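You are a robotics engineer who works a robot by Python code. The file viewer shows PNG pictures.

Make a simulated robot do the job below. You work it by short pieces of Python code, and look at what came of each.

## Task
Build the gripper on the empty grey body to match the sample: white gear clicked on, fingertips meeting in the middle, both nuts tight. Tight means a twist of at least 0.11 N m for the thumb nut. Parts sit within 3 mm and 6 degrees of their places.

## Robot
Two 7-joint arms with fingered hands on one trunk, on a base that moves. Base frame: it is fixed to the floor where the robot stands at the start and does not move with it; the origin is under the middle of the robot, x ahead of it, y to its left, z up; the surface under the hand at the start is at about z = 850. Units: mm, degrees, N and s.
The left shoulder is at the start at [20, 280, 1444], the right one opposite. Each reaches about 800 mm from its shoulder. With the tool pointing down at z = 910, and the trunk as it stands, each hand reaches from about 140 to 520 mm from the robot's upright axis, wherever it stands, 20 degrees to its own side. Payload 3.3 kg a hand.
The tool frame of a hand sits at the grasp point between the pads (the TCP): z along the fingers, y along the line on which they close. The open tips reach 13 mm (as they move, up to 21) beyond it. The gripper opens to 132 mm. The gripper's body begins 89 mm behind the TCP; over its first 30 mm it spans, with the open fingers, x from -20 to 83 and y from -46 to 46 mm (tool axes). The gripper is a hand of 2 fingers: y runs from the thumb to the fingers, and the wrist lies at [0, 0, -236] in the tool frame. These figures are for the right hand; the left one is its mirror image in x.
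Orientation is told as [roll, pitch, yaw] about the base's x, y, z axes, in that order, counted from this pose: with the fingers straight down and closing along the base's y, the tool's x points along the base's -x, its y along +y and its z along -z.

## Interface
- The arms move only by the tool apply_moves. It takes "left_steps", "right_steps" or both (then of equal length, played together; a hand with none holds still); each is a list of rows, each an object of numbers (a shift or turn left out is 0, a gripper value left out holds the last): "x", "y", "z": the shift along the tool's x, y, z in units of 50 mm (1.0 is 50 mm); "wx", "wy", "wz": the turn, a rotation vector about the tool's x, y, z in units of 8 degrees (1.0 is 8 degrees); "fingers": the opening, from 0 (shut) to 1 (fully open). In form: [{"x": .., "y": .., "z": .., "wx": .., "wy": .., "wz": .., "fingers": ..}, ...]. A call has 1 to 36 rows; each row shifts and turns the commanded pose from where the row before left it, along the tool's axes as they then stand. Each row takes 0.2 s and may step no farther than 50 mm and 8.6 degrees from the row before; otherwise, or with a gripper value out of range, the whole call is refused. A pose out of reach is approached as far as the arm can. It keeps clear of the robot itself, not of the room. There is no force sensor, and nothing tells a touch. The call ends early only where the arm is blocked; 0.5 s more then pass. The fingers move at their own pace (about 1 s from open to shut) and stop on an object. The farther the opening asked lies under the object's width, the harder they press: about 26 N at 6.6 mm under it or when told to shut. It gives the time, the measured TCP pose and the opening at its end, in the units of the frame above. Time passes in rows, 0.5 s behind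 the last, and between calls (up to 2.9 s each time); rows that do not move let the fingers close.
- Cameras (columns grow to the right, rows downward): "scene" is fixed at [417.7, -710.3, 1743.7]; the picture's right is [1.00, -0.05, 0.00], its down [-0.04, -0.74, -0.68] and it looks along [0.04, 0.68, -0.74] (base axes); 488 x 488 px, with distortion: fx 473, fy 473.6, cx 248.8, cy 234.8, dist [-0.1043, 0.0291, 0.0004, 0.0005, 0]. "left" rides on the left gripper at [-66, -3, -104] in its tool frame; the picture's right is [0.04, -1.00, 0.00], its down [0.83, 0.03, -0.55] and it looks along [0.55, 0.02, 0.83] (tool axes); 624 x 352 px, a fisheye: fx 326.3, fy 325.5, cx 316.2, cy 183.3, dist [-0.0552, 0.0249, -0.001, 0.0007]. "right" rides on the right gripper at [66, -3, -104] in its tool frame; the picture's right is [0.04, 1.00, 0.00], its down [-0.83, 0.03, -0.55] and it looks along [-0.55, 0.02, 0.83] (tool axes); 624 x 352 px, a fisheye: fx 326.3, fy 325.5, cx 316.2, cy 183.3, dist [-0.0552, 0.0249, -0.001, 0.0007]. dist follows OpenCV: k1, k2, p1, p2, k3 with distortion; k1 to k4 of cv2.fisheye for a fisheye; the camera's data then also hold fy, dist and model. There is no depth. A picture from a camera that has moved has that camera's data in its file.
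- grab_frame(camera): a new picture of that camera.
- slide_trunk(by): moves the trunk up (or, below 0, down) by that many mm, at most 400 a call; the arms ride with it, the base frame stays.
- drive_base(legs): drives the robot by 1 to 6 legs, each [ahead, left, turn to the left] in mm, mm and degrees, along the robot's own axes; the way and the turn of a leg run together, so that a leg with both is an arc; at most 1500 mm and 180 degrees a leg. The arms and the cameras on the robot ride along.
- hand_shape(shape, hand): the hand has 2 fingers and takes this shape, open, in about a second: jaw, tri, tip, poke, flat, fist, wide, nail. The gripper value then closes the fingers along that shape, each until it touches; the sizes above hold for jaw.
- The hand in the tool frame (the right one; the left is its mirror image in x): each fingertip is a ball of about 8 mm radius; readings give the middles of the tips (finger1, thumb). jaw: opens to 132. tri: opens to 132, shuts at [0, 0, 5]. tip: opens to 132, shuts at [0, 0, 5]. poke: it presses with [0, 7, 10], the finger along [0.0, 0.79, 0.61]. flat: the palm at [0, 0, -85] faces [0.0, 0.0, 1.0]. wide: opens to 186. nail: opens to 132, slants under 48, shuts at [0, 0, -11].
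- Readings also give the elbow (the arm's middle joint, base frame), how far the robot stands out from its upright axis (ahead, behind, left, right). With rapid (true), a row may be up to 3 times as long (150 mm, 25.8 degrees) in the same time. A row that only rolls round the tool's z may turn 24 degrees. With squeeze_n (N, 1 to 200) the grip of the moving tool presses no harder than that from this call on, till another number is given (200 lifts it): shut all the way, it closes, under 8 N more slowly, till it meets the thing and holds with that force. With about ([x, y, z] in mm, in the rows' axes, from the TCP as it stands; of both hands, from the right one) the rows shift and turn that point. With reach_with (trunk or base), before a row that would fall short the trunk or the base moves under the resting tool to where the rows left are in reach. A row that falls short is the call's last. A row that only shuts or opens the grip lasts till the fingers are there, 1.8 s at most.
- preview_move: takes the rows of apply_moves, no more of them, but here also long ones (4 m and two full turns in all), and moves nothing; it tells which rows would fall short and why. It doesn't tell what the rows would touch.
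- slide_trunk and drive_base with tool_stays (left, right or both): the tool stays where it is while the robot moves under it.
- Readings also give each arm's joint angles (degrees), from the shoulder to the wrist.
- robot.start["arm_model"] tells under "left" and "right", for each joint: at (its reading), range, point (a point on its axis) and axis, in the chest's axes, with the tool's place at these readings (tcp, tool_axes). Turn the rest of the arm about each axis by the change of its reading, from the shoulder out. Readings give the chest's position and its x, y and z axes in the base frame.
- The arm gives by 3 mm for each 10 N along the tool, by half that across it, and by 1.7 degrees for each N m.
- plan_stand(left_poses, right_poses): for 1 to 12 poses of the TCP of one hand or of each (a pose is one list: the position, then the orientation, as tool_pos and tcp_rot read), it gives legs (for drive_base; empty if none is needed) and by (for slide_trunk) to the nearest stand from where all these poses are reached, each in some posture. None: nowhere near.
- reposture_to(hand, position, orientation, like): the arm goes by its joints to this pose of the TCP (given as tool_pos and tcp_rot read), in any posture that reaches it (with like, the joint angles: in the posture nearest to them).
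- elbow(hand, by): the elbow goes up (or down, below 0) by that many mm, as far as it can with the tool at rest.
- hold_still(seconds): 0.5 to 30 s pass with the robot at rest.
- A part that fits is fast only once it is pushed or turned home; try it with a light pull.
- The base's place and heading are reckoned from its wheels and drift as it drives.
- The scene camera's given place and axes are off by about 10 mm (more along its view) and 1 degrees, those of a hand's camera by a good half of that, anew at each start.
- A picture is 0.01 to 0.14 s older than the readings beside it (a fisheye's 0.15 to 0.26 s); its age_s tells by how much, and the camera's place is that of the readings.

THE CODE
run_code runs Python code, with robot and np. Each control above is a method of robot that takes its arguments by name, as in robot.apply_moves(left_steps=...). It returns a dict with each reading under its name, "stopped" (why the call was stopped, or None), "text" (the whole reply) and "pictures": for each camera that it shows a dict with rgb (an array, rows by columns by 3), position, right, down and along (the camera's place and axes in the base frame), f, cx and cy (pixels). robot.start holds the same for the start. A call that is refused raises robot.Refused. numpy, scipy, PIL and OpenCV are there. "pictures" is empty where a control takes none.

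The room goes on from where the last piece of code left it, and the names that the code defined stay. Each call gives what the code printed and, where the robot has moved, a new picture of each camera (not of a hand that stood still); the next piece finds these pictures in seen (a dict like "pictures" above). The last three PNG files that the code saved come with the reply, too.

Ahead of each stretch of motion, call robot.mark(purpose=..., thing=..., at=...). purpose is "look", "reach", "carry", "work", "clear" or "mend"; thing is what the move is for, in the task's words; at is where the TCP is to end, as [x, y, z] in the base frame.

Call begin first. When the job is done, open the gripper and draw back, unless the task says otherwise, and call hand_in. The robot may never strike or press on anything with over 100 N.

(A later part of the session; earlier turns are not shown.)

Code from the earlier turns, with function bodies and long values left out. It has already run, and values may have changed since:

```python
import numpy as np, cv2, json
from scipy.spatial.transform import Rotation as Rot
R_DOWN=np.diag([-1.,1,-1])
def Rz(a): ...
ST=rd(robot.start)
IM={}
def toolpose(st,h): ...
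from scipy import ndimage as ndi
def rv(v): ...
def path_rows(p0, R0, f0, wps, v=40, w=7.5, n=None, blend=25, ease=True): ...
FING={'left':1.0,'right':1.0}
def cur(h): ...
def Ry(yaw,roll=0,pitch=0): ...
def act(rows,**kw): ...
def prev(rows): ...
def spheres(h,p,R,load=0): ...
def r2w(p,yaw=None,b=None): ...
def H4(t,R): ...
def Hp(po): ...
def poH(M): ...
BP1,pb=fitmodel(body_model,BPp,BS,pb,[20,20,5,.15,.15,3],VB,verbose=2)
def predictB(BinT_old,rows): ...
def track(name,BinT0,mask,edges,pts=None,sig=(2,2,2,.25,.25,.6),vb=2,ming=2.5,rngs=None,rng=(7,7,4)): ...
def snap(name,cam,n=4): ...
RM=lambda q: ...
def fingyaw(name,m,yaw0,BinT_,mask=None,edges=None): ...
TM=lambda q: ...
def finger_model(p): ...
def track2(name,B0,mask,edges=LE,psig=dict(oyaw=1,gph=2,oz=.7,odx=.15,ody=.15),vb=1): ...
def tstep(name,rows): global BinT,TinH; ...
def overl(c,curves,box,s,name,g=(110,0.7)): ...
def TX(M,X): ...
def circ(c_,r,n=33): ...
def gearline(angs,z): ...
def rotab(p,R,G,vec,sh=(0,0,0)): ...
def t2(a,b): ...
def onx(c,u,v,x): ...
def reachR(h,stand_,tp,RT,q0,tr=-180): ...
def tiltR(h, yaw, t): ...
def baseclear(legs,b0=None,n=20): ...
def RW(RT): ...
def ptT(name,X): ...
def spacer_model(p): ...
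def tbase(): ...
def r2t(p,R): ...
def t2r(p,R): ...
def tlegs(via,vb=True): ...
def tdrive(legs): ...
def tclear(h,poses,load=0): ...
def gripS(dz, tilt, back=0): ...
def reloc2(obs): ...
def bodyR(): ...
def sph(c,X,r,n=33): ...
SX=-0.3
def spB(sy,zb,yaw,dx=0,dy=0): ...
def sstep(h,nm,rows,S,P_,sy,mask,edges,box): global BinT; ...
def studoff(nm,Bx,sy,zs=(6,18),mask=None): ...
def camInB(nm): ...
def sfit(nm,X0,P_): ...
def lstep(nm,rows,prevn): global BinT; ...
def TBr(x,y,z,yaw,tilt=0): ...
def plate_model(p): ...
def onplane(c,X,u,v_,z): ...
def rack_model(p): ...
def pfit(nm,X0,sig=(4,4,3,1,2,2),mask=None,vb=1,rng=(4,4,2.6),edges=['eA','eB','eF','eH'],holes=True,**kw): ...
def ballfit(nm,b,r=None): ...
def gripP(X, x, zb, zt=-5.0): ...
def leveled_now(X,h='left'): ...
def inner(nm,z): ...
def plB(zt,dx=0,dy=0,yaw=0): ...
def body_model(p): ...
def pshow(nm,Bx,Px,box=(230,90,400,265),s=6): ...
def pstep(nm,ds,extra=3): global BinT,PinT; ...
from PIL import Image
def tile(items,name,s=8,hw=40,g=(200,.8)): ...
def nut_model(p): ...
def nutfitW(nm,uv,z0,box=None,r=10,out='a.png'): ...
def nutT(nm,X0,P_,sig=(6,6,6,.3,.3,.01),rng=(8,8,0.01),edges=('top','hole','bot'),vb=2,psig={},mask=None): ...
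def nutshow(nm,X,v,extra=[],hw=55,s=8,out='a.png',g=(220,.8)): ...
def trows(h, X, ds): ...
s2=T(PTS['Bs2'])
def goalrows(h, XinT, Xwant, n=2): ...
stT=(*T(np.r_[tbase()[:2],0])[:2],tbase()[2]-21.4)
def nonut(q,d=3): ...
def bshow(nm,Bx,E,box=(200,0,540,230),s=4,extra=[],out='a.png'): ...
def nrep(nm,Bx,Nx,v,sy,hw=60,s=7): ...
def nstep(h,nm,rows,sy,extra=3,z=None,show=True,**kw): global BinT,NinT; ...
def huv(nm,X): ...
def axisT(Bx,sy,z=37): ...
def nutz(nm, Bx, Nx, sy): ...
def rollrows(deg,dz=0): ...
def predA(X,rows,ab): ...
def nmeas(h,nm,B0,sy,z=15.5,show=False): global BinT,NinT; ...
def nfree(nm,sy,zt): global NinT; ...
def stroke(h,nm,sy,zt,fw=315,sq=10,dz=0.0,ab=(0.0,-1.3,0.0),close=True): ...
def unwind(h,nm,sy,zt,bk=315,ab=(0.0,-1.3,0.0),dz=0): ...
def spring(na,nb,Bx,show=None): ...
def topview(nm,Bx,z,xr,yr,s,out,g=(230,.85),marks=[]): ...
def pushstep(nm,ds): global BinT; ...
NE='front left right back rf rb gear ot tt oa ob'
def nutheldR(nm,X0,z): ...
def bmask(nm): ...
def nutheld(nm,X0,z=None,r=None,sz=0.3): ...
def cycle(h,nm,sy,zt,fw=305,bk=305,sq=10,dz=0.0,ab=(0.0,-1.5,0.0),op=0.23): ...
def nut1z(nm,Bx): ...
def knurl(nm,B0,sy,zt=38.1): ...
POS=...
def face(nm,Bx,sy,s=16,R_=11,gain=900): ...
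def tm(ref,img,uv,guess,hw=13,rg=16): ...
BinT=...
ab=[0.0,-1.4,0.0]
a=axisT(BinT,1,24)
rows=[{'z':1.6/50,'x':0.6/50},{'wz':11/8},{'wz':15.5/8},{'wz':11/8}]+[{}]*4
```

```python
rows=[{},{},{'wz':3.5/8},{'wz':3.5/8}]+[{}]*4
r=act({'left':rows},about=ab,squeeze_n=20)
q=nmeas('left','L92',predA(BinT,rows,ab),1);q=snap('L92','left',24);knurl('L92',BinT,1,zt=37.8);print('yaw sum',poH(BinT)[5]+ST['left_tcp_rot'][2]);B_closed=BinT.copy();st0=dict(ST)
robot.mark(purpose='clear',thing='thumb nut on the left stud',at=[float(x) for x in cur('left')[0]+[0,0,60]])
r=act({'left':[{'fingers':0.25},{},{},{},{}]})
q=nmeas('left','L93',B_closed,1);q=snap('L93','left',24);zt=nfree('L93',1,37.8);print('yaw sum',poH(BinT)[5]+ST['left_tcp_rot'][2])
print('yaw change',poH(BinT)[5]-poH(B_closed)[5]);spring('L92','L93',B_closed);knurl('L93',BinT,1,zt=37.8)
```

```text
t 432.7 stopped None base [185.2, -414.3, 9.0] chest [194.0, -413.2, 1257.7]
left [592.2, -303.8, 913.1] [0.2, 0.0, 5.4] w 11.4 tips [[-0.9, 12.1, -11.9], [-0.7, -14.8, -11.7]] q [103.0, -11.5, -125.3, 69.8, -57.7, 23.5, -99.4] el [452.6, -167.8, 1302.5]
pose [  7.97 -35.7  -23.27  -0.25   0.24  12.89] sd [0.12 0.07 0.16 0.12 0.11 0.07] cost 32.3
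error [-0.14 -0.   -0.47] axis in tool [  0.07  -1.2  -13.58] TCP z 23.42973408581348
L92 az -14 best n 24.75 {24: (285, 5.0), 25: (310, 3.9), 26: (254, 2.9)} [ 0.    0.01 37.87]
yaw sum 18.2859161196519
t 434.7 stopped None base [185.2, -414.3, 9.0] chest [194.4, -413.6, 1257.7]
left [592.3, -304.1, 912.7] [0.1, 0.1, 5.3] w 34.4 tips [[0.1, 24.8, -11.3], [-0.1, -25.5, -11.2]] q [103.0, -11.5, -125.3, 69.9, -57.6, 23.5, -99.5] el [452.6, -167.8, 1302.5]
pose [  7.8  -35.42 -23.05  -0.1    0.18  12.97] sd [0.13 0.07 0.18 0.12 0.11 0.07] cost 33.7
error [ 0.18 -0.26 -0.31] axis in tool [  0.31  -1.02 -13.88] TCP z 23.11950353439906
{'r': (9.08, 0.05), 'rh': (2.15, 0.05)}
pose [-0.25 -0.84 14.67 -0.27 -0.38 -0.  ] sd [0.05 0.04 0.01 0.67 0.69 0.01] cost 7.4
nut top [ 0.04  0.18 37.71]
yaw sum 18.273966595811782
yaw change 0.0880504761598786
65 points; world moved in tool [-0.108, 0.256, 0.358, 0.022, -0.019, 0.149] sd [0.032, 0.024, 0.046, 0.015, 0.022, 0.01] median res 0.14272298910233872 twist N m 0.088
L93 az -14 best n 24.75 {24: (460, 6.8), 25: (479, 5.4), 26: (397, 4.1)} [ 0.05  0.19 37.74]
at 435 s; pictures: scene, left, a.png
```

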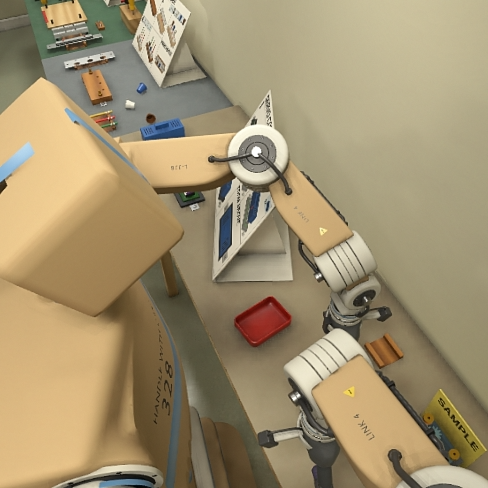

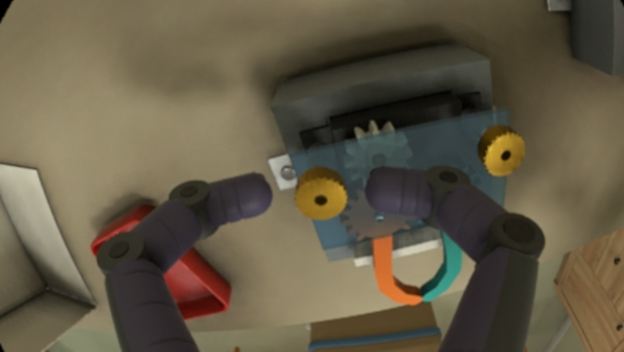

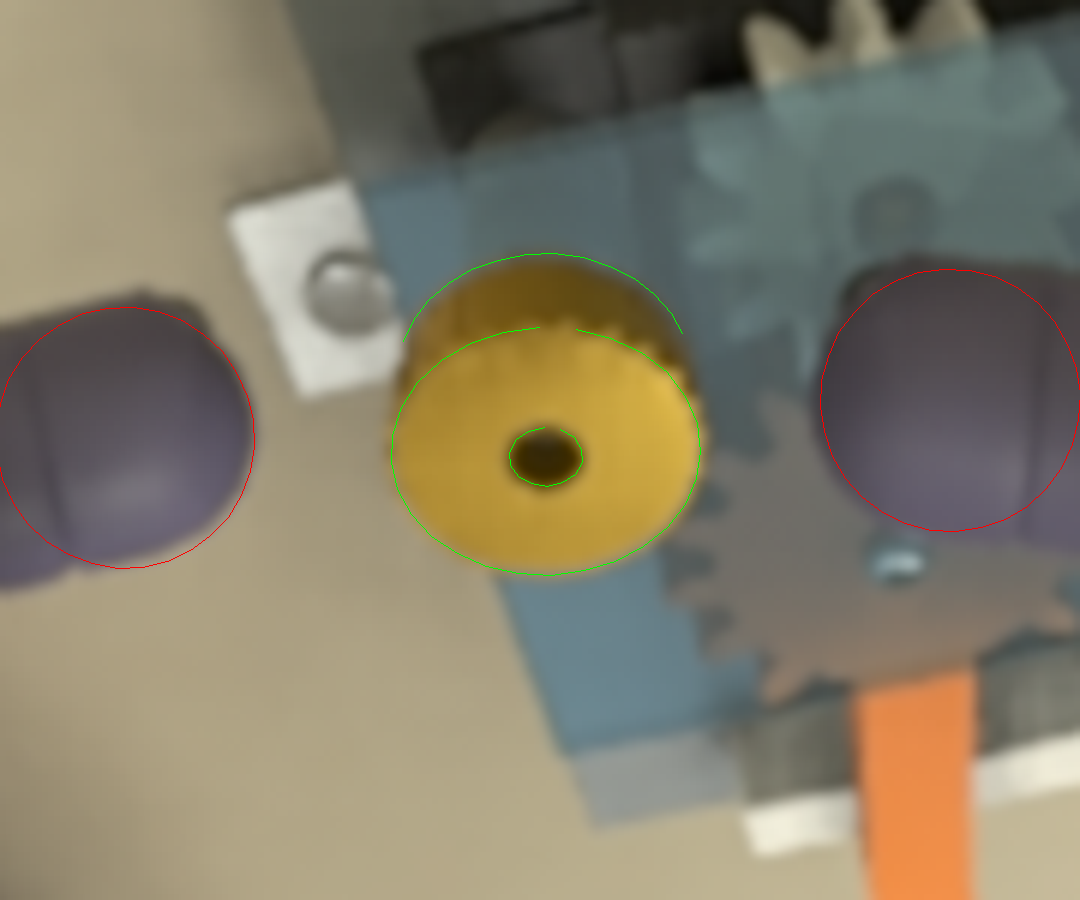

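```python
robot.mark(purpose='work',thing='thumb nut on the left stud',at=[float(x) for x in cur('left')[0]])
rows=[{'fingers':0.0},{},{},{'wz':7/8},{'wz':8.5/8},{'wz':7/8}]+[{}]*4
r=act({'left':rows},about=[0.1,-1.2,0.0],squeeze_n=200)
q=nmeas('left','L94',predA(BinT,rows,[0.1,-1.2,0.0]),1);q=snap('L94','left',24);zt=nfree('L94',1,37.8);knurl('L94',BinT,1,zt=37.8);print('yaw sum',poH(BinT)[5]+ST['left_tcp_rot'][2]);print(r['text'])
```

```text
t 437.7 stopped None base [185.2, -414.3, 9.0] chest [194.9, -413.4, 1254.7]
left [591.4, -305.1, 912.0] [-0.1, -0.4, -17.1] w 5.0 tips [[0.1, 9.8, -12.6], [-0.7, -10.8, -11.7]] q [103.6, -11.0, -124.8, 70.9, -57.6, 23.1, -121.5] el [451.6, -165.8, 1303.5]
pose [ 20.17 -29.81 -22.99   0.17   0.29  35.58] sd [0.07 0.06 0.13 0.11 0.09 0.08] cost 31.2
error [ 0.14  0.06 -0.23] axis in tool [  0.38  -1.28 -14.11] TCP z 22.88841594485443
{'r': (8.82, 0.12), 'rh': (2.09, 0.05)}
pose [-0.48 -0.88 14.9  -0.01  0.02 -0.  ] sd [0.07 0.06 0.01 0.86 0.88 0.01] cost 2.2
nut top [ 0.24  0.32 37.94]
L94 az -36 best n 25.75 {24: (49, 4.2), 25: (63, 2.8), 26: (66, 1.5)} [ 0.24  0.32 37.88]
yaw sum 18.477672017339657
t: 437.7
left_tool_pos: [591.4, -305.1, 912.0]
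left_tcp_rot: [-0.1, -0.4, -17.1]
left_grip_width: 5.0
left_shape: nail
left_fingertips: [[0.1, 9.8, -12.6], [-0.7, -10.8, -11.7]]
left_joint angles: [103.6, -11.0, -124.8, 70.9, -57.6, 23.1, -121.5]
left_elbow: [451.6, -165.8, 1303.5]
right_tool_pos: [499.5, -514.6, 983.9]
right_tcp_rot: [0.1, -0.4, 3.1]
right_grip_width: 37.0
right_shape: nail
right_fingertips: [[0.7, 26.1, -10.8], [-0.3, -25.7, -12.0]]
right_joint angles: [114.4, 17.1, -108.6, 126.6, -67.8, 10.9, 114.2]
right_elbow: [527.3, -705.4, 1362.6]
left joints allow a turn about the tool's z of: [60.0, -310.0]
trunk travel left (down, up): [-539.0, 222.0]
robot x, y, heading: [185.2, -414.3, 9.0]
stands out: [502.0, 291.0, 340.0, 409.0]
chest position: [194.9, -413.4, 1254.7]
chest axes: [[0.9868, 0.161, -0.0171], [-0.161, 0.987, 0.0006], [0.0169, 0.0021, 0.9999]]
at 438 s; pictures: scene, left, a.png
```

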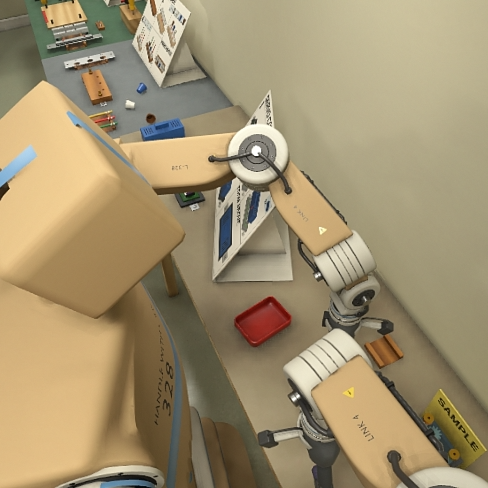

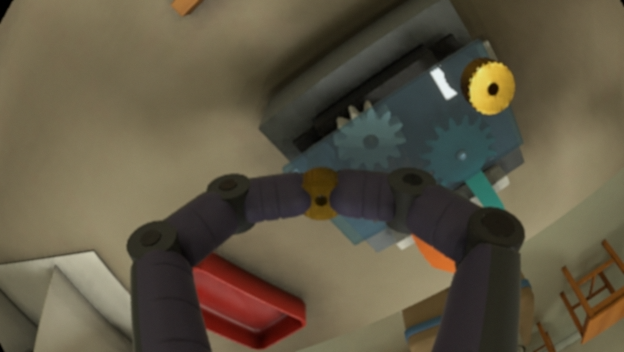

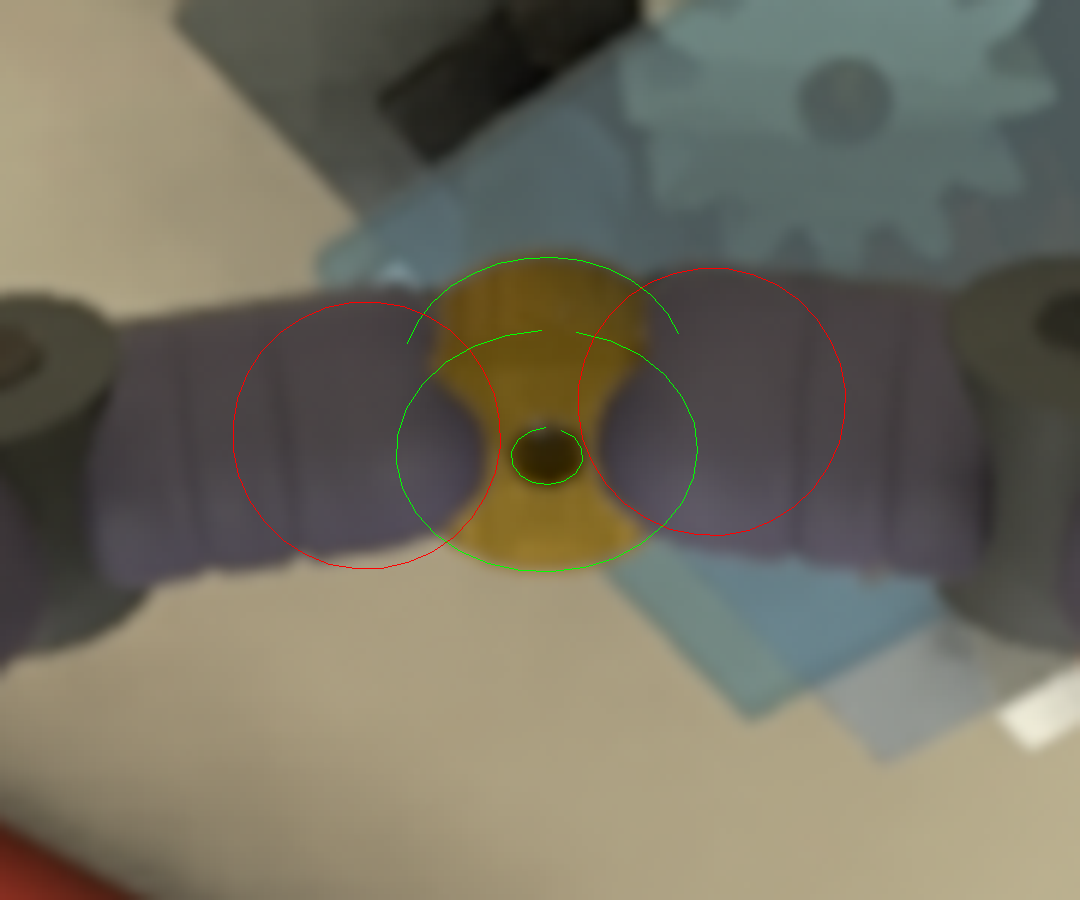

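```python
abL=[0.2,-1.2,0.0]
rows=[{'wz':7/8},{'wz':8.5/8},{'wz':7/8}]+[{}]*4
r=act({'left':rows},about=abL)
q=nmeas('left','L95',predA(BinT,rows,abL),1);q=snap('L95','left',24);zt=nfree('L95',1,37.8);knurl('L95',BinT,1,zt=37.8);print('yaw sum',poH(BinT)[5]+ST['left_tcp_rot'][2])
```

```text
t 439.2 stopped None base [185.1, -414.3, 9.0] chest [193.5, -412.3, 1257.6]
left [593.9, -306.1, 912.1] [-0.2, 0.0, -39.9] w 4.4 tips [[0.1, 9.5, -11.0], [-0.7, -10.8, -11.7]] q [103.7, -12.2, -127.3, 69.7, -55.4, 24.9, -143.7] el [449.2, -168.7, 1304.6]
pose [ 28.86 -19.4  -23.29  -0.07  -0.07  58.52] sd [0.06 0.05 0.11 0.12 0.09 0.07] cost 61.2
error [ 0.41 -0.94  0.44] axis in tool [  1.44  -1.25 -13.67] TCP z 23.329940854757524
{'r': (8.95, 0.09), 'rh': (2.17, 0.05)}
pose [-1.47 -0.86 14.46 -0.56 -0.17 -0.  ] sd [0.05 0.06 0.01 0.79 0.85 0.01] cost 8.2
nut top [ 0.33  0.2  37.82]
L95 az -59 best n 25.5 {24: (95, 13.6), 25: (122, 11.0), 26: (124, 8.6)} [ 0.34  0.2  37.83]
yaw sum 18.62309994199736
at 439 s; pictures: scene, left, a.png
```

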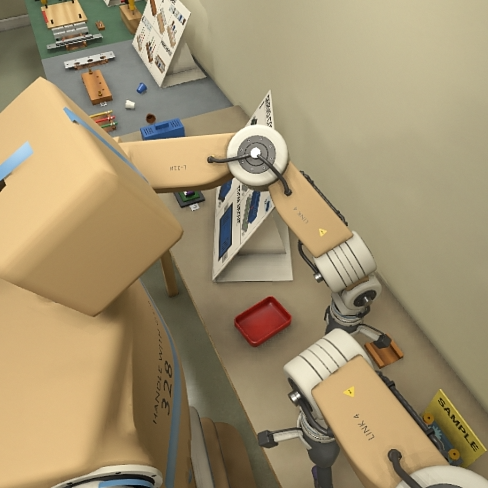

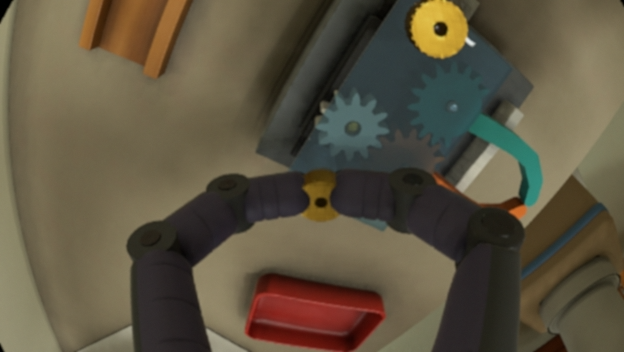

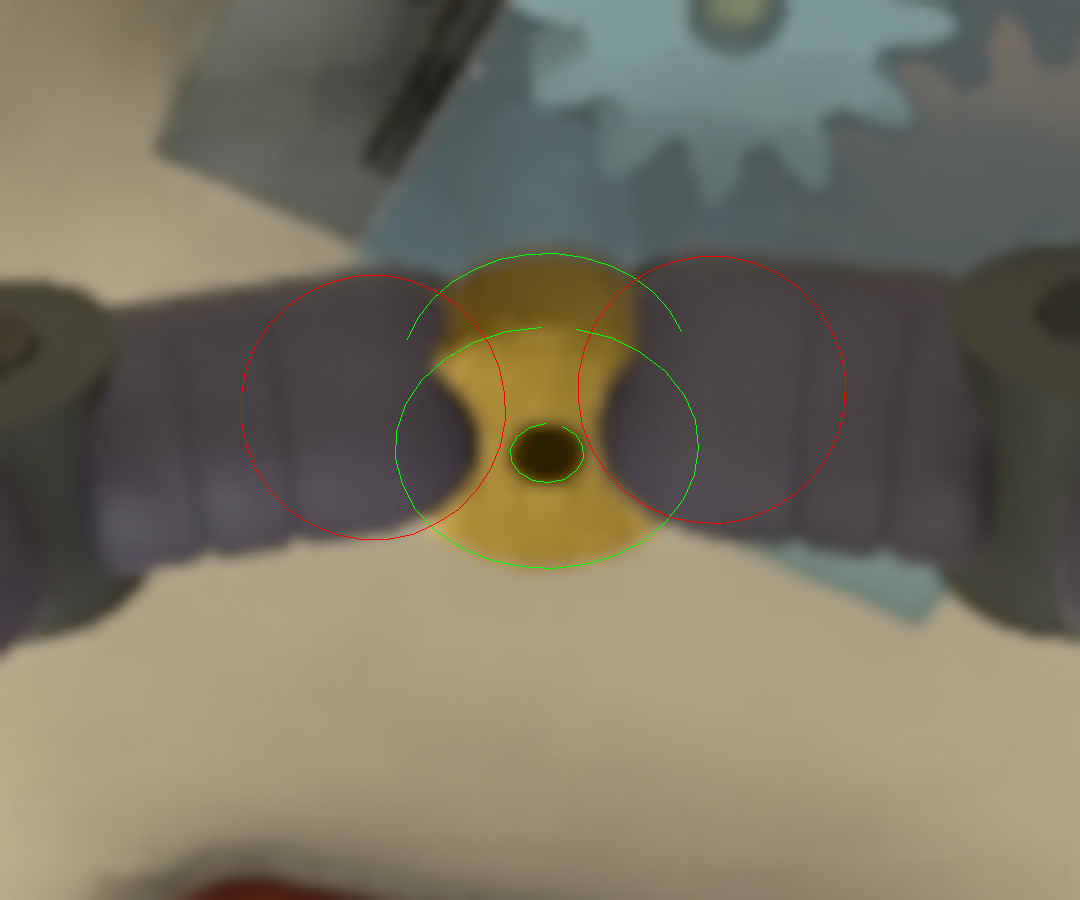

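```python
rows=[{'wz':7.5/8}]+[{}]*4
r=act({'left':rows},about=abL)
B95=BinT.copy()
q=nmeas('left','L96',predA(BinT,rows,abL),1);q=snap('L96','left',24);knurl('L96',BinT,1,zt=37.8);print('yaw sum',poH(BinT)[5]+ST['left_tcp_rot'][2])
def rim(names,out,box=(296,164,346,214),s=12):
    ims=[]
    for k in names:
        g=np.asarray(IM[k]['rgb'],float)[...,:2].mean(2);g=g-0.85*ndi.gaussian_filter(g,(0.1,2.5));a=g[box[1]:box[3],box[0]:box[2]]
        a=np.clip((a-np.median(a))*9+128,0,255).astype(np.uint8);ims.append(np.array(Image.fromarray(a).resize((a.shape[1]*s,a.shape[0]*s),Image.BICUBIC)))
    Image.fromarray(np.hstack(ims)).save(out)
rim(['L94','L95','L96'],'a.png',s=10)
```

```text
t 440.3 stopped None base [185.2, -414.3, 9.0] chest [193.4, -412.2, 1257.6]
left [593.6, -305.9, 912.0] [0.1, 0.2, -47.3] w 4.6 tips [[0.1, 9.5, -11.0], [-0.7, -10.8, -11.7]] q [104.5, -12.8, -129.0, 70.1, -53.6, 26.0, -149.8] el [447.5, -174.9, 1308.7]
pose [ 31.75 -15.39 -22.65  -0.42  -0.2   65.98] sd [0.06 0.04 0.11 0.13 0.09 0.06] cost 64.0
error [-0.34  0.54 -0.43] axis in tool [  0.89  -1.31 -14.09] TCP z 22.899940900976787
L96 az -67 best n 22.5 {24: (163, 13.0), 25: (150, 10.5), 26: (141, 8.3)} [ 0.3   0.13 37.75]
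yaw sum 18.68270084837188
at 440 s; pictures: scene, left, a.png
```

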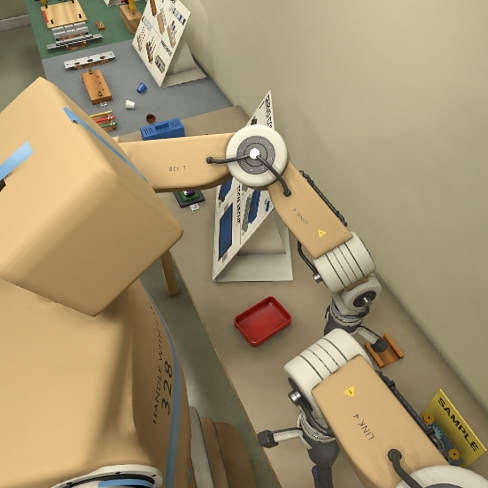

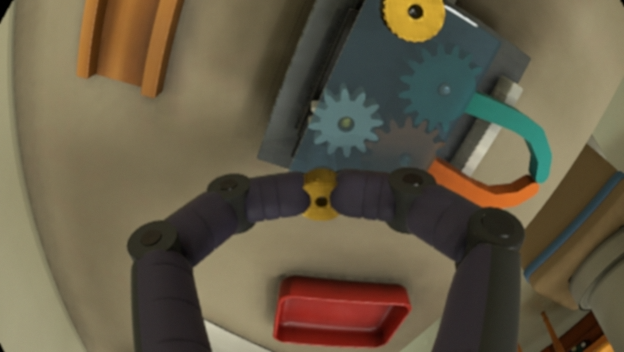

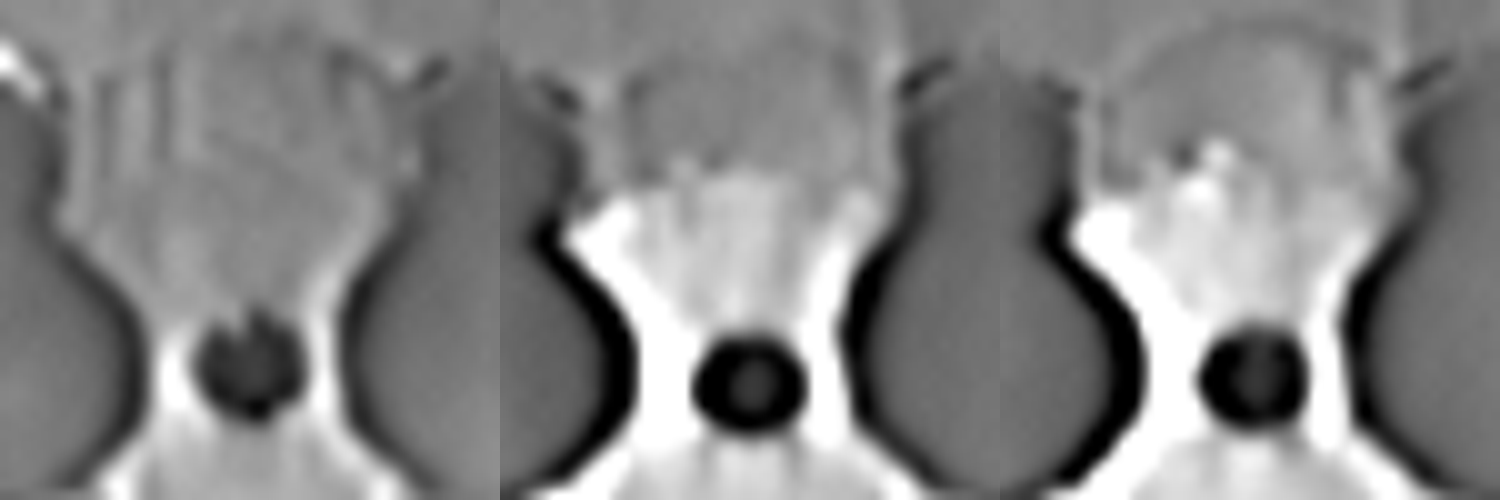

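```python
B_closed=BinT.copy();st0=dict(ST)
robot.mark(purpose='clear',thing='thumb nut on the left stud',at=[float(x) for x in cur('left')[0]+[0,0,60]])
r=act({'left':[{'fingers':0.25},{},{},{},{}]})
q=nmeas('left','L97',B_closed,1);q=snap('L97','left',24);zt=nfree('L97',1,37.8);print('yaw sum',poH(BinT)[5]+ST['left_tcp_rot'][2])
print('yaw change',poH(BinT)[5]-poH(B_closed)[5]);spring('L96','L97',B_closed);knurl('L97',BinT,1,zt=37.8)
```

```text
t 442.5 stopped None base [185.2, -414.3, 9.0] chest [194.0, -412.1, 1257.6]
left [594.4, -305.7, 911.9] [-0.1, 0.1, -47.5] w 33.2 tips [[-0.1, 23.8, -10.3], [-0.7, -24.9, -10.8]] q [104.5, -12.7, -129.1, 70.1, -53.5, 26.1, -149.9] el [447.5, -174.9, 1308.7]
pose [ 31.49 -15.82 -22.29  -0.25  -0.24  65.74] sd [0.06 0.04 0.1  0.12 0.09 0.06] cost 59.3
error [ 0.37  0.01 -0.46] axis in tool [  1.    -1.68 -14.55] TCP z 22.436258843634587
{'r': (9.02, 0.06), 'rh': (2.16, 0.05)}
pose [-0.85 -1.76 15.34  0.17 -1.27 -0.  ] sd [0.05 0.05 0.01 0.67 0.68 0.01] cost 17.3
nut top [-0.07 -0.03 37.59]
yaw sum 18.24213243580826
yaw change -0.2405684125636185
71 points; world moved in tool [-0.293, -0.462, 0.165, 0.039, 0.032, 0.064] sd [0.035, 0.022, 0.061, 0.024, 0.022, 0.013] median res 0.16843200173056516 twist N m 0.038
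L97 az -66 best n 24.75 {24: (241, 0.2), 25: (255, 12.5), 26: (217, 10.1)} [-0.06 -0.03 37.56]
at 443 s; pictures: scene, left, a.png
```

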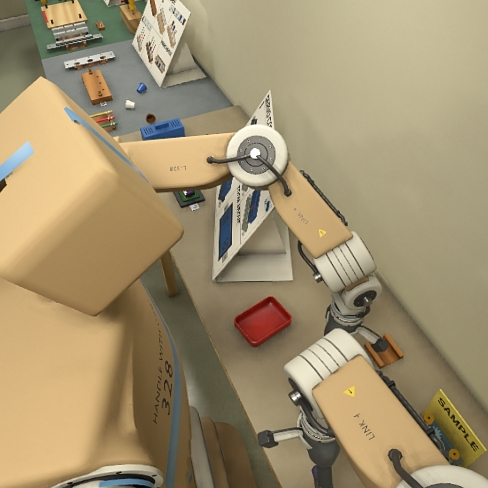

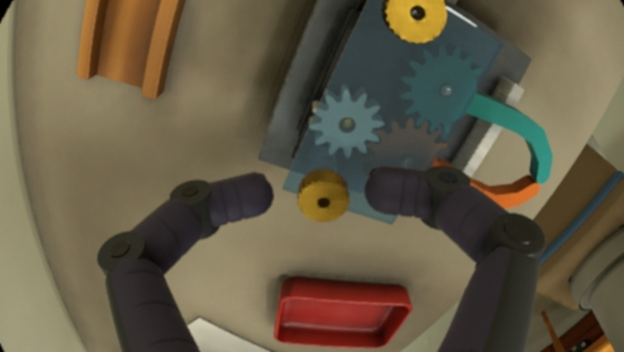

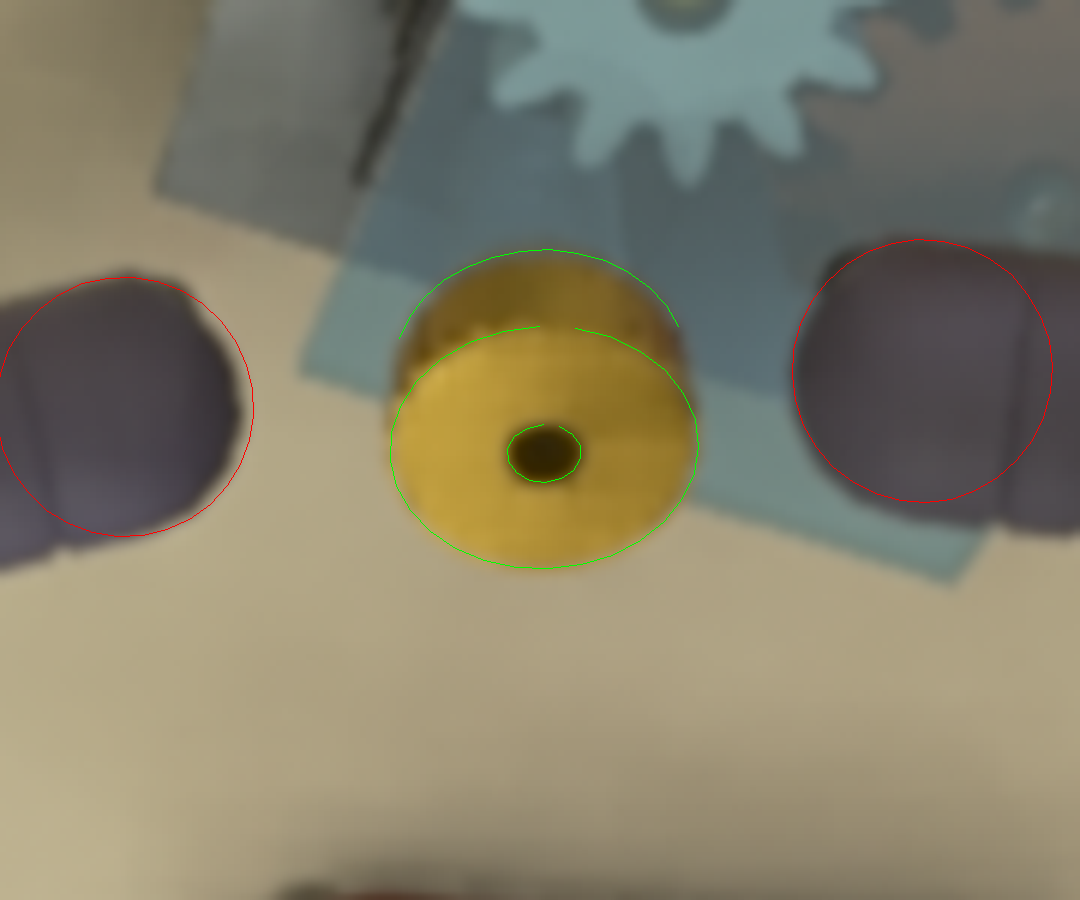

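```python
p,R=cur('left');Bw=H4(p,R@R_DOWN)@BinT;print(poH(Bw))
S2=TX(Bw,[SX+0.2,-BP1['sy'],26])
for turn in(100,140):
    Rg=Rz(turn)@R;Rg=rv(np.degrees(np.cross(Rg[:,2],[0,0,-1.])))@Rg
    pg=S2-Rg@np.array([0,-1.3,0])
    rows,poses=path_rows(p,R,0.25,[(p+[0,0,24],None,None),(pg+[0,0,21],Rg,None),(pg,None,None)],v=20,w=8,blend=6)
    r=robot.preview_move(left_steps=rows+rollrows(90));print(turn,len(rows),r['text'])
for yaw in(60,20,-30): print(reachR('left',stT,[s2[0],s2[1],913],Ry(yaw),[100,-12,-124,68,-58,24,yaw-90]))
```

```text
[ 603.95 -339.6   889.59   -0.2    -0.11   18.24]
100 17 left hand would fall short: row 9, 10, 11, 12, 13, 14, 15, 16, 17, 18, 19, 20, 21, 22 (row 9: the arm would meet the robot's body; short by 6.0 mm and 9.0 degrees; no clear posture reaches the last pose from here; it does with the base 0.0 mm ahead and -100.0 to the left; it does with the tool turned by [-9.0, -12.0, 0.0] degrees about the base axes; with reach_with the robot looks for a place from which the rows are in reach)
left fingertips at the last pose, as now bent (base frame): [[628.0, -352.0, 928.0], [598.0, -392.0, 928.0]]
140 22 left hand would fall short: row 11, 12, 13, 14, 15, 16, 17, 18, 19, 20, 21, 22, 23, 24, 25, 26, 27 (row 11: the arm would meet the robot's body; short by 3.0 mm and 6.0 degrees; no clear posture reaches the last pose from here; it does with the base 0.0 mm ahead and -100.0 to the left; it does with the tool turned by [-15.0, -1.0, 0.0] degrees about the base axes; with reach_with the robot looks for a place from which the rows are in reach)
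left fingertips at the last pose, as now bent (base frame): [[612.0, -348.0, 927.0], [614.0, -398.0, 927.0]]
(array([  93.,  -21., -116.,   46.,  -70.,   20.,  -39.]), 14.9, array([ 339., -356., 1265.]))
(array([  93.,  -21., -116.,   46.,  -70.,   20.,  -79.]), 15.0, array([ 339., -356., 1265.]))
(array([  93.,  -21., -116.,   46.,  -70.,   20., -129.]), 15.0, array([ 339., -356., 1265.]))
at 443 s; pictures: scene
```

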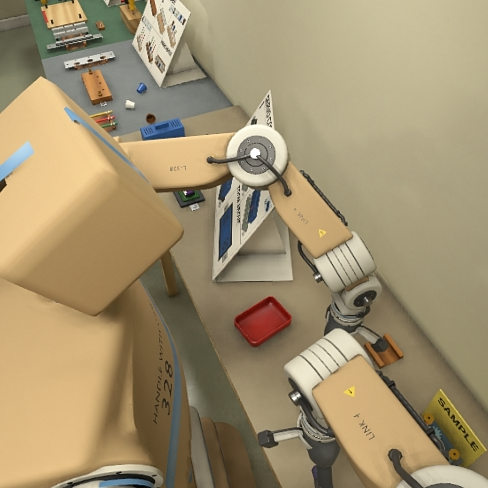

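```python
robot.mark(purpose='work',thing='thumb nut on the left stud, light pull',at=[float(x) for x in cur('left')[0]+[0,0,7]])
z0=TX(np.linalg.inv(BinT),[0,0,0])[2]
rows=[{'x':0.8/50},{'fingers':0.0},{},{'z':-2.5/50},{'z':-2.5/50},{'z':-2.5/50}]+[{}]*4
r=act({'left':rows},squeeze_n=200)
q=snap('L98','left',16);B0=predictB(BinT,rows[:1]+[{'z':-3/50}]);BinT,vv=track('L98',B0,bmask('L98'),NE,vb=1,rng=(3,3,5.2))
print('rise',TX(np.linalg.inv(BinT),[0,0,0])[2]-z0,axisT(BinT,1));zt=nfree('L98',1,37.8)
```

```text
t 445.0 stopped None base [185.2, -414.2, 9.0] chest [194.4, -413.6, 1258.2]
left [592.0, -304.6, 917.6] [0.3, 0.2, -47.4] w 8.4 tips [[1.2, 12.8, -12.0], [-0.3, -13.5, -10.1]] q [105.4, -12.4, -128.5, 71.3, -53.9, 25.8, -149.4] el [446.3, -172.0, 1311.7]
pose [ 32.32 -15.63 -27.59  -0.52   0.01  65.98] sd [0.06 0.04 0.11 0.13 0.09 0.06] cost 58.0
rise 5.474478299237102 [ 0.32 -1.4  -9.09]
{'r': (9.0, 0.09), 'rh': (2.18, 0.05)}
pose [-0.24 -1.26  9.88  0.06 -0.59  0.  ] sd [0.05 0.06 0.01 0.79 0.85 0.01] cost 4.6
nut top [ 0.13  0.05 37.68]
at 445 s; pictures: scene, left, a.png
```

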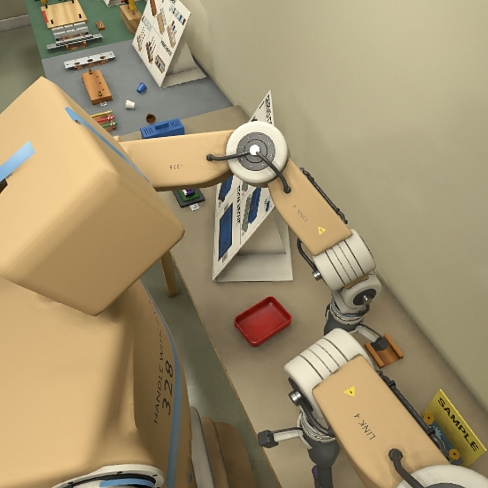

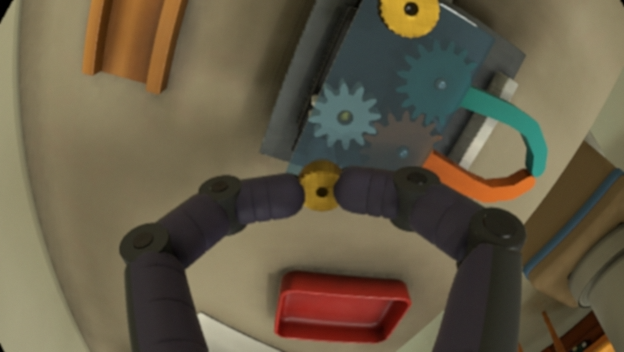

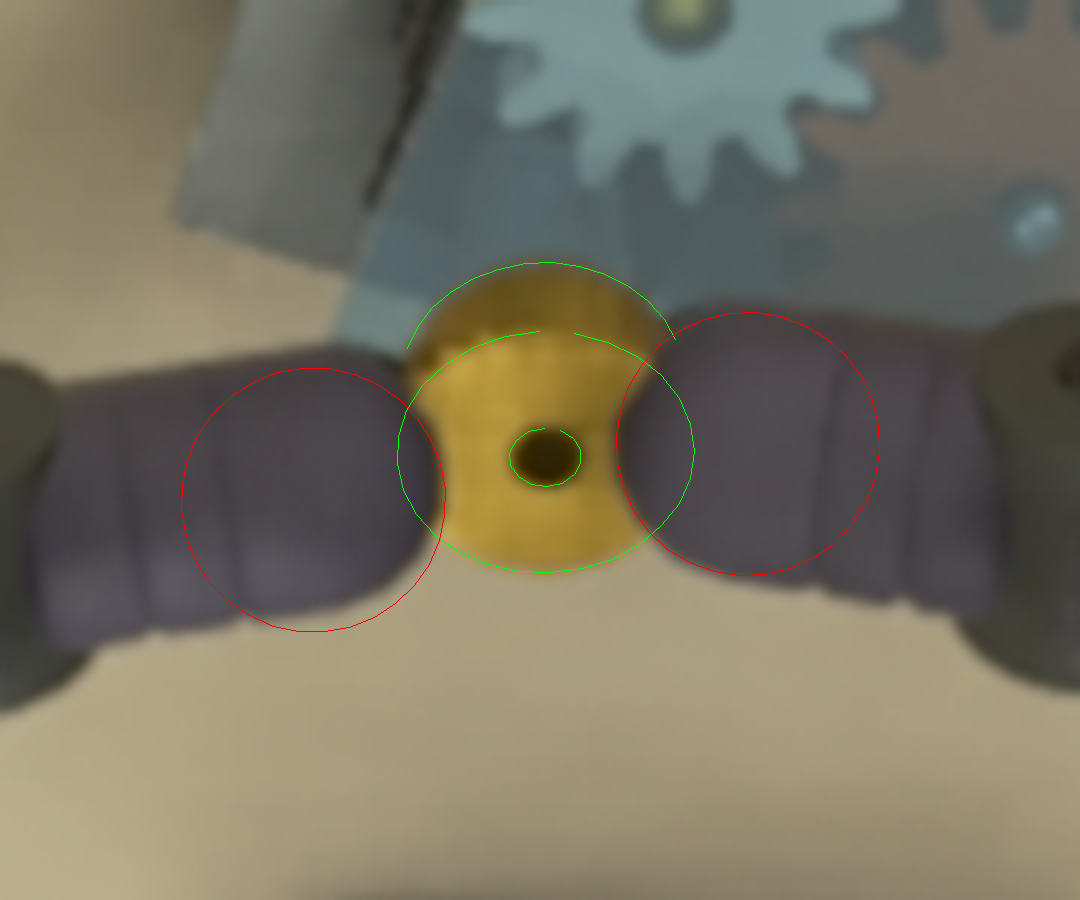

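```python
robot.mark(purpose='work',thing='thumb nut on the left stud',at=[float(x) for x in cur('left')[0]-[0,0,4]])
B_closed=BinT.copy()
ab=[0.0,-1.3,0.0]
rows=[{'fingers':0.25},{'z':3.0/50},{'z':2.6/50}]+rollrows(-166)+[{}]*4
r=act({'left':rows},about=ab,squeeze_n=20)
B0=predA(predictB(BinT,[{'z':-2/50}]),rows,ab)
q=nmeas('left','L99',B0,1);zt=nfree('L99',1,37.8);knurl('L99',BinT,1,zt=37.8);print('yaw sum',poH(BinT)[5]+ST['left_tcp_rot'][2])
```

```text
t 449.2 stopped None base [185.2, -414.3, 9.0] chest [193.9, -412.3, 1257.6]
left [592.1, -307.2, 915.0] [-0.1, -0.2, 118.7] w 31.8 tips [[0.8, 23.7, -11.0], [0.0, -26.2, -10.9]] q [96.1, -9.3, -111.3, 64.5, -72.0, 14.0, 4.5] el [454.3, -164.5, 1276.0]
pose [ -34.05    5.02  -25.1     0.13    0.48 -100.66] sd [0.16 0.09 0.18 0.15 0.2  0.16] cost 30.9
error [-0.21 -0.47  0.71] axis in tool [ -0.54  -1.49 -11.97] TCP z 25.01648869969297
{'r': (9.08, 0.05), 'rh': (2.16, 0.05)}
pose [ 0.93 -1.32 12.76  0.75 -0.42 -0.  ] sd [0.05 0.04 0.01 0.69 0.66 0.01] cost 10.1
nut top [-0.17 -0.03 37.23]
L99 az 101 best n 24.5 {24: (266, 0.8), 25: (264, 4.9), 26: (183, 8.7)} [-0.19 -0.04 37.2 ]
yaw sum 18.041931387635145
at 449 s; pictures: scene, left, a.png
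```

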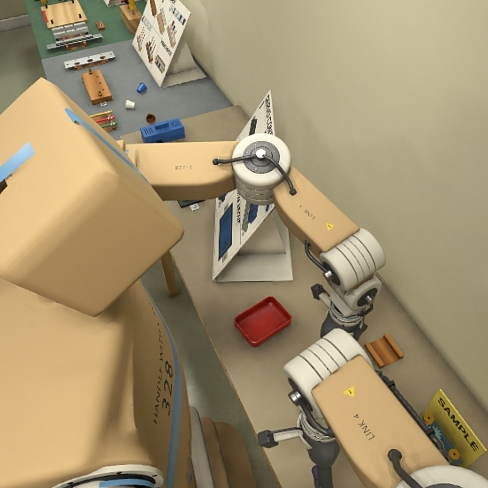

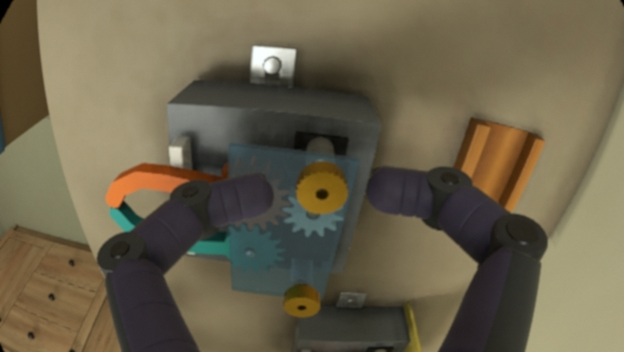

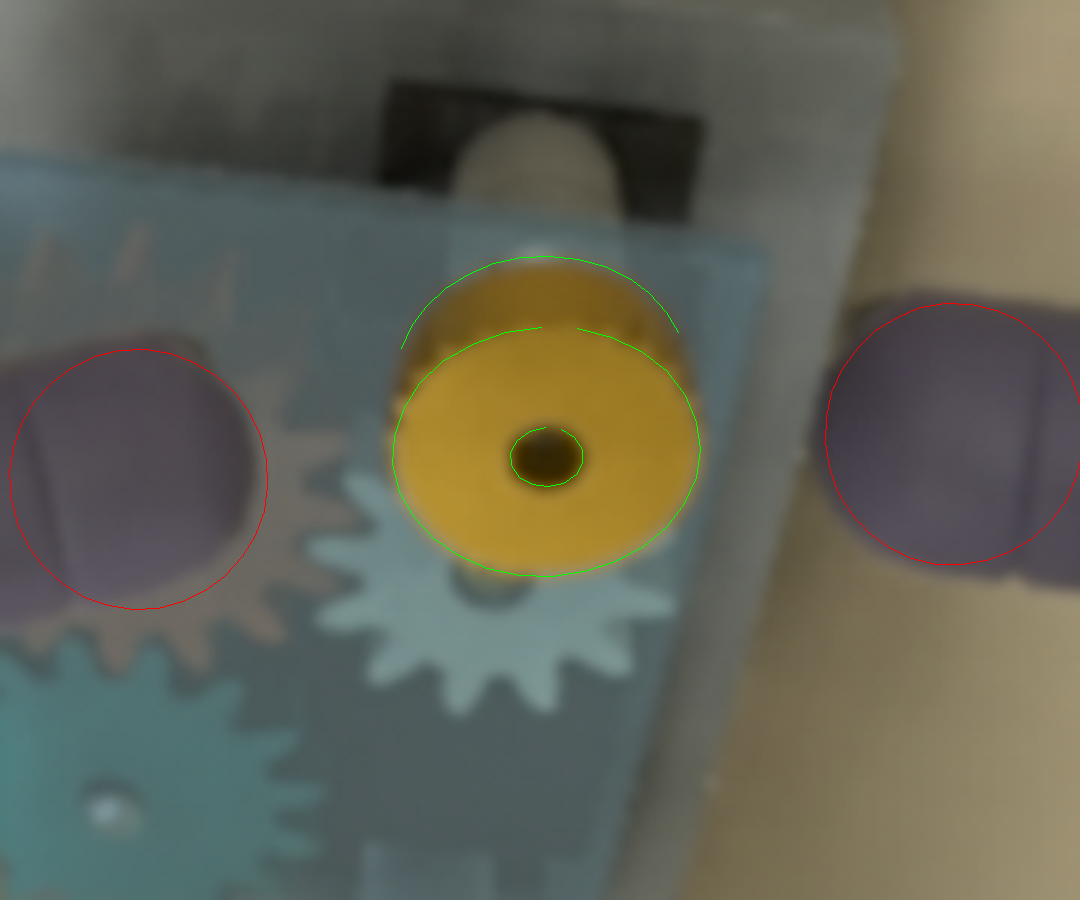

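```python
rows=[{'x':-0.6/50,'z':1.4/50},{},{'fingers':0.0},{},{'wz':10/8},{'wz':16/8},{'wz':16/8},{'wz':15.5/8},{'wz':10/8}]+[{}]*4
r=act({'left':rows},about=ab,squeeze_n=20)
q=nmeas('left','L100',predA(BinT,rows,ab),1);zt=nfree('L100',1,37.8);knurl('L100',BinT,1,zt=37.8);print('yaw sum',poH(BinT)[5]+ST['left_tcp_rot'][2])
```

```text
t 453.0 stopped None base [185.1, -414.3, 9.0] chest [192.1, -415.3, 1257.3]
left [587.1, -307.7, 913.2] [-0.1, 0.1, 51.2] w 8.0 tips [[-0.5, 10.1, -12.0], [-0.6, -14.1, -12.4]] q [102.5, -11.1, -123.8, 70.4, -58.7, 22.4, -53.8] el [451.7, -166.9, 1300.1]
pose [-14.28 -31.54 -23.84  -0.05   0.04 -32.79] sd [0.16 0.06 0.18 0.12 0.11 0.1 ] cost 24.9
error [-3.99 -2.14  0.25] axis in tool [ -4.61  -1.71 -13.13] TCP z 23.869993172490542
{'r': (9.26, 0.07), 'rh': (2.1, 0.05)}
pose [ 4.85 -1.44 13.92 -0.55  0.19  0.  ] sd [0.05 0.05 0.01 0.84 0.74 0.01] cost 9.8
nut top [-0.15  0.23 37.44]
L100 az 33 best n 25.0 {24: (1738, 13.7), 25: (1947, 0.0), 26: (1778, 1.2)} [-0.14  0.22 37.47]
yaw sum 18.411728944027857
at 453 s; pictures: scene, left, a.png
```

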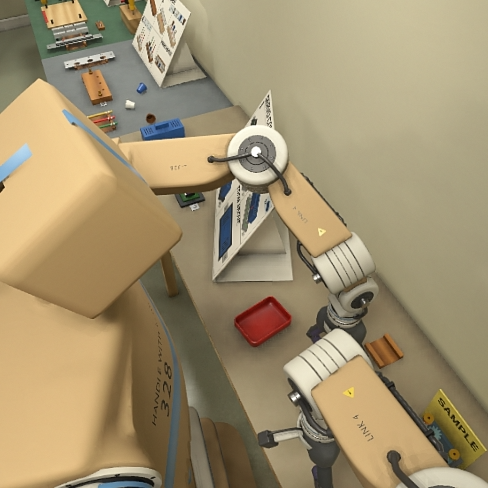

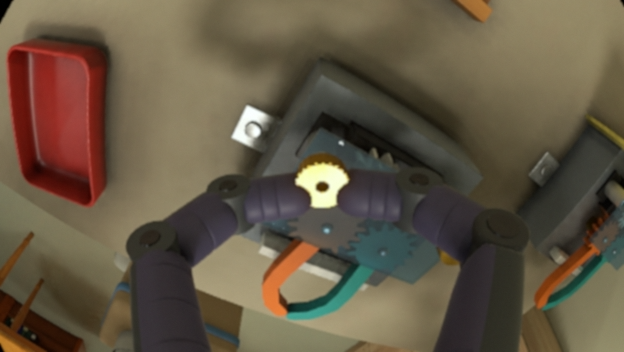

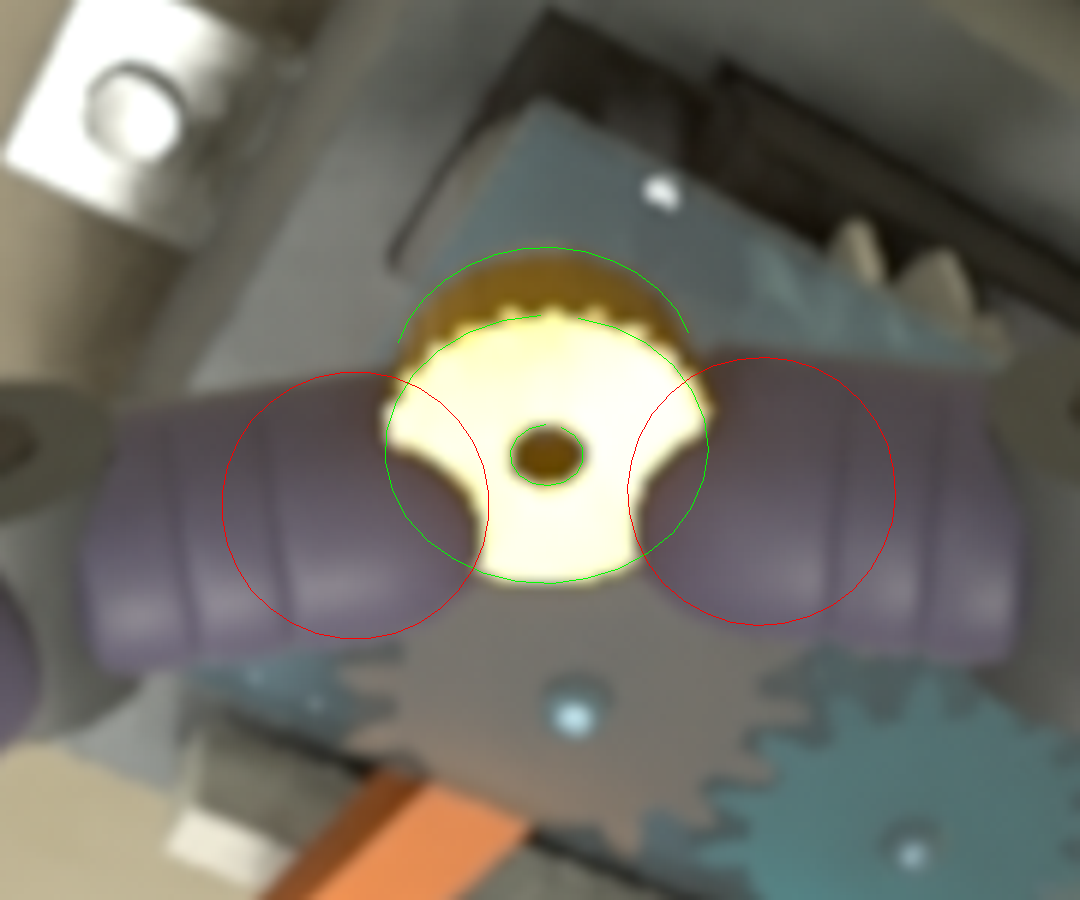

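```python
B_closed=BinT.copy();q=snap('L100','left',20)
pc=r2w([262,205,990])
robot.mark(purpose='clear',thing='thumb nut on the left stud',at=[float(x) for x in pc])
r=act({'left':[{'fingers':0.27},{},{},{}]})
q=nmeas('left','L101',H4([-4.3,0,0],np.eye(3))@B_closed,1);q=snap('L101','left',20);zt=nfree('L101',1,37.8)
print('yaw change',poH(BinT)[5]-poH(B_closed)[5]);spring('L100','L101',B_closed);knurl('L100',B_closed,1,zt=37.8);knurl('L101',BinT,1,zt=37.8)
p,R=cur('left')
rowsL,posesL=path_rows(p,R,FING['left'],[(p+[0,0,50],None,None),(pc,None,None)],v=32,blend=15)
pr,Rr=cur('right');pq,Rq=toolpose(IM['R76']['st'],'right');BwR=H4(pq,Rq@R_DOWN)@Hp(POS['R76'])
Rg=t2r(pr,RW(Ry(52)))[1];pg=TX(BwR,[SX+0.2,-BP1['sy'],42])-Rg@np.array([0,-1.5,0]);pm=pg+[0,0,28]+0.15*np.r_[(pr-pg)[:2],0]
Rm=Rr@rv(Rot.from_matrix(Rr.T@Rg).as_rotvec(degrees=True)*0.85)
rowsR,posesR=path_rows(pr,Rr,FING['right'],[(pm,Rm,0.25),(pg,Rg,0.25)],v=28,w=7.5)
rowsR=[{}]*3+rowsR;posesR=[(pr,Rr)]*3+posesR
n=max(len(rowsL),len(rowsR))+4
rowsL2=rowsL+[{}]*(n-len(rowsL));rowsR2=rowsR+[{}]*(n-len(rowsR))
dmin=min(min(np.linalg.norm(a-b)-ra-rb for a,ra in spheres('left',*posesL[min(i,len(posesL)-1)]) for b,rb in spheres('right',*posesR[min(i,len(posesR)-1)])) for i in range(n));print('hands apart',dmin,tclear('left',posesL),tclear('right',posesR),len(rowsL),len(rowsR))
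ok=prev({'left':rowsL2,'right':rowsR2})
```

```text
t 455.0 stopped None base [185.1, -414.3, 9.0] chest [194.0, -413.2, 1258.2]
left [590.6, -305.5, 913.6] [-0.1, -0.1, 51.3] w 35.1 tips [[0.2, 24.7, -11.1], [0.0, -27.3, -11.5]] q [102.6, -10.7, -123.9, 70.6, -58.8, 22.2, -53.9] el [452.4, -161.3, 1301.5]
pose [-19.78 -31.6  -24.15  -0.14   0.36 -32.84] sd [0.15 0.06 0.16 0.13 0.1  0.12] cost 34.1
error [0.81 0.67 0.36] axis in tool [  0.66  -1.85 -12.77] TCP z 24.233653046650257
{'r': (9.28, 0.05), 'rh': (2.03, 0.05)}
pose [-0.56 -1.7  13.56  0.07  0.53  0.  ] sd [0.05 0.04 0.01 0.66 0.65 0.01] cost 8.7
nut top [-0.08  0.13 37.66]
yaw change -0.04817569724217918
58 points; world moved in tool [-5.522, -0.148, -0.591, 0.143, 0.213, -0.155] sd [0.067, 0.035, 0.09, 0.023, 0.031, 0.014] median res 0.24812001771566372 twist N m -0.091
L100 az 33 best n 25.0 {24: (1781, 13.7), 25: (1985, 0.1), 26: (1806, 1.3)} [-0.16  0.24 37.47]
L101 az 33 best n 24.75 {24: (1660, 0.7), 25: (1718, 1.9), 26: (1402, 3.1)} [-0.09  0.13 37.65]
hands apart 101.24992345809193 {'poster': 32, 'sign': 112} {'sign': 57} 11 14
every row is in reach
left fingertips at the last pose, as now bent (base frame): [[392.0, -154.0, 1000.0], [433.0, -186.0, 1000.0]]
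right fingertips at the last pose, as now bent (base frame): [[588.0, -363.0, 942.0], [637.0, -380.0, 943.0]]
at 455 s; pictures: scene, left, a.png
```

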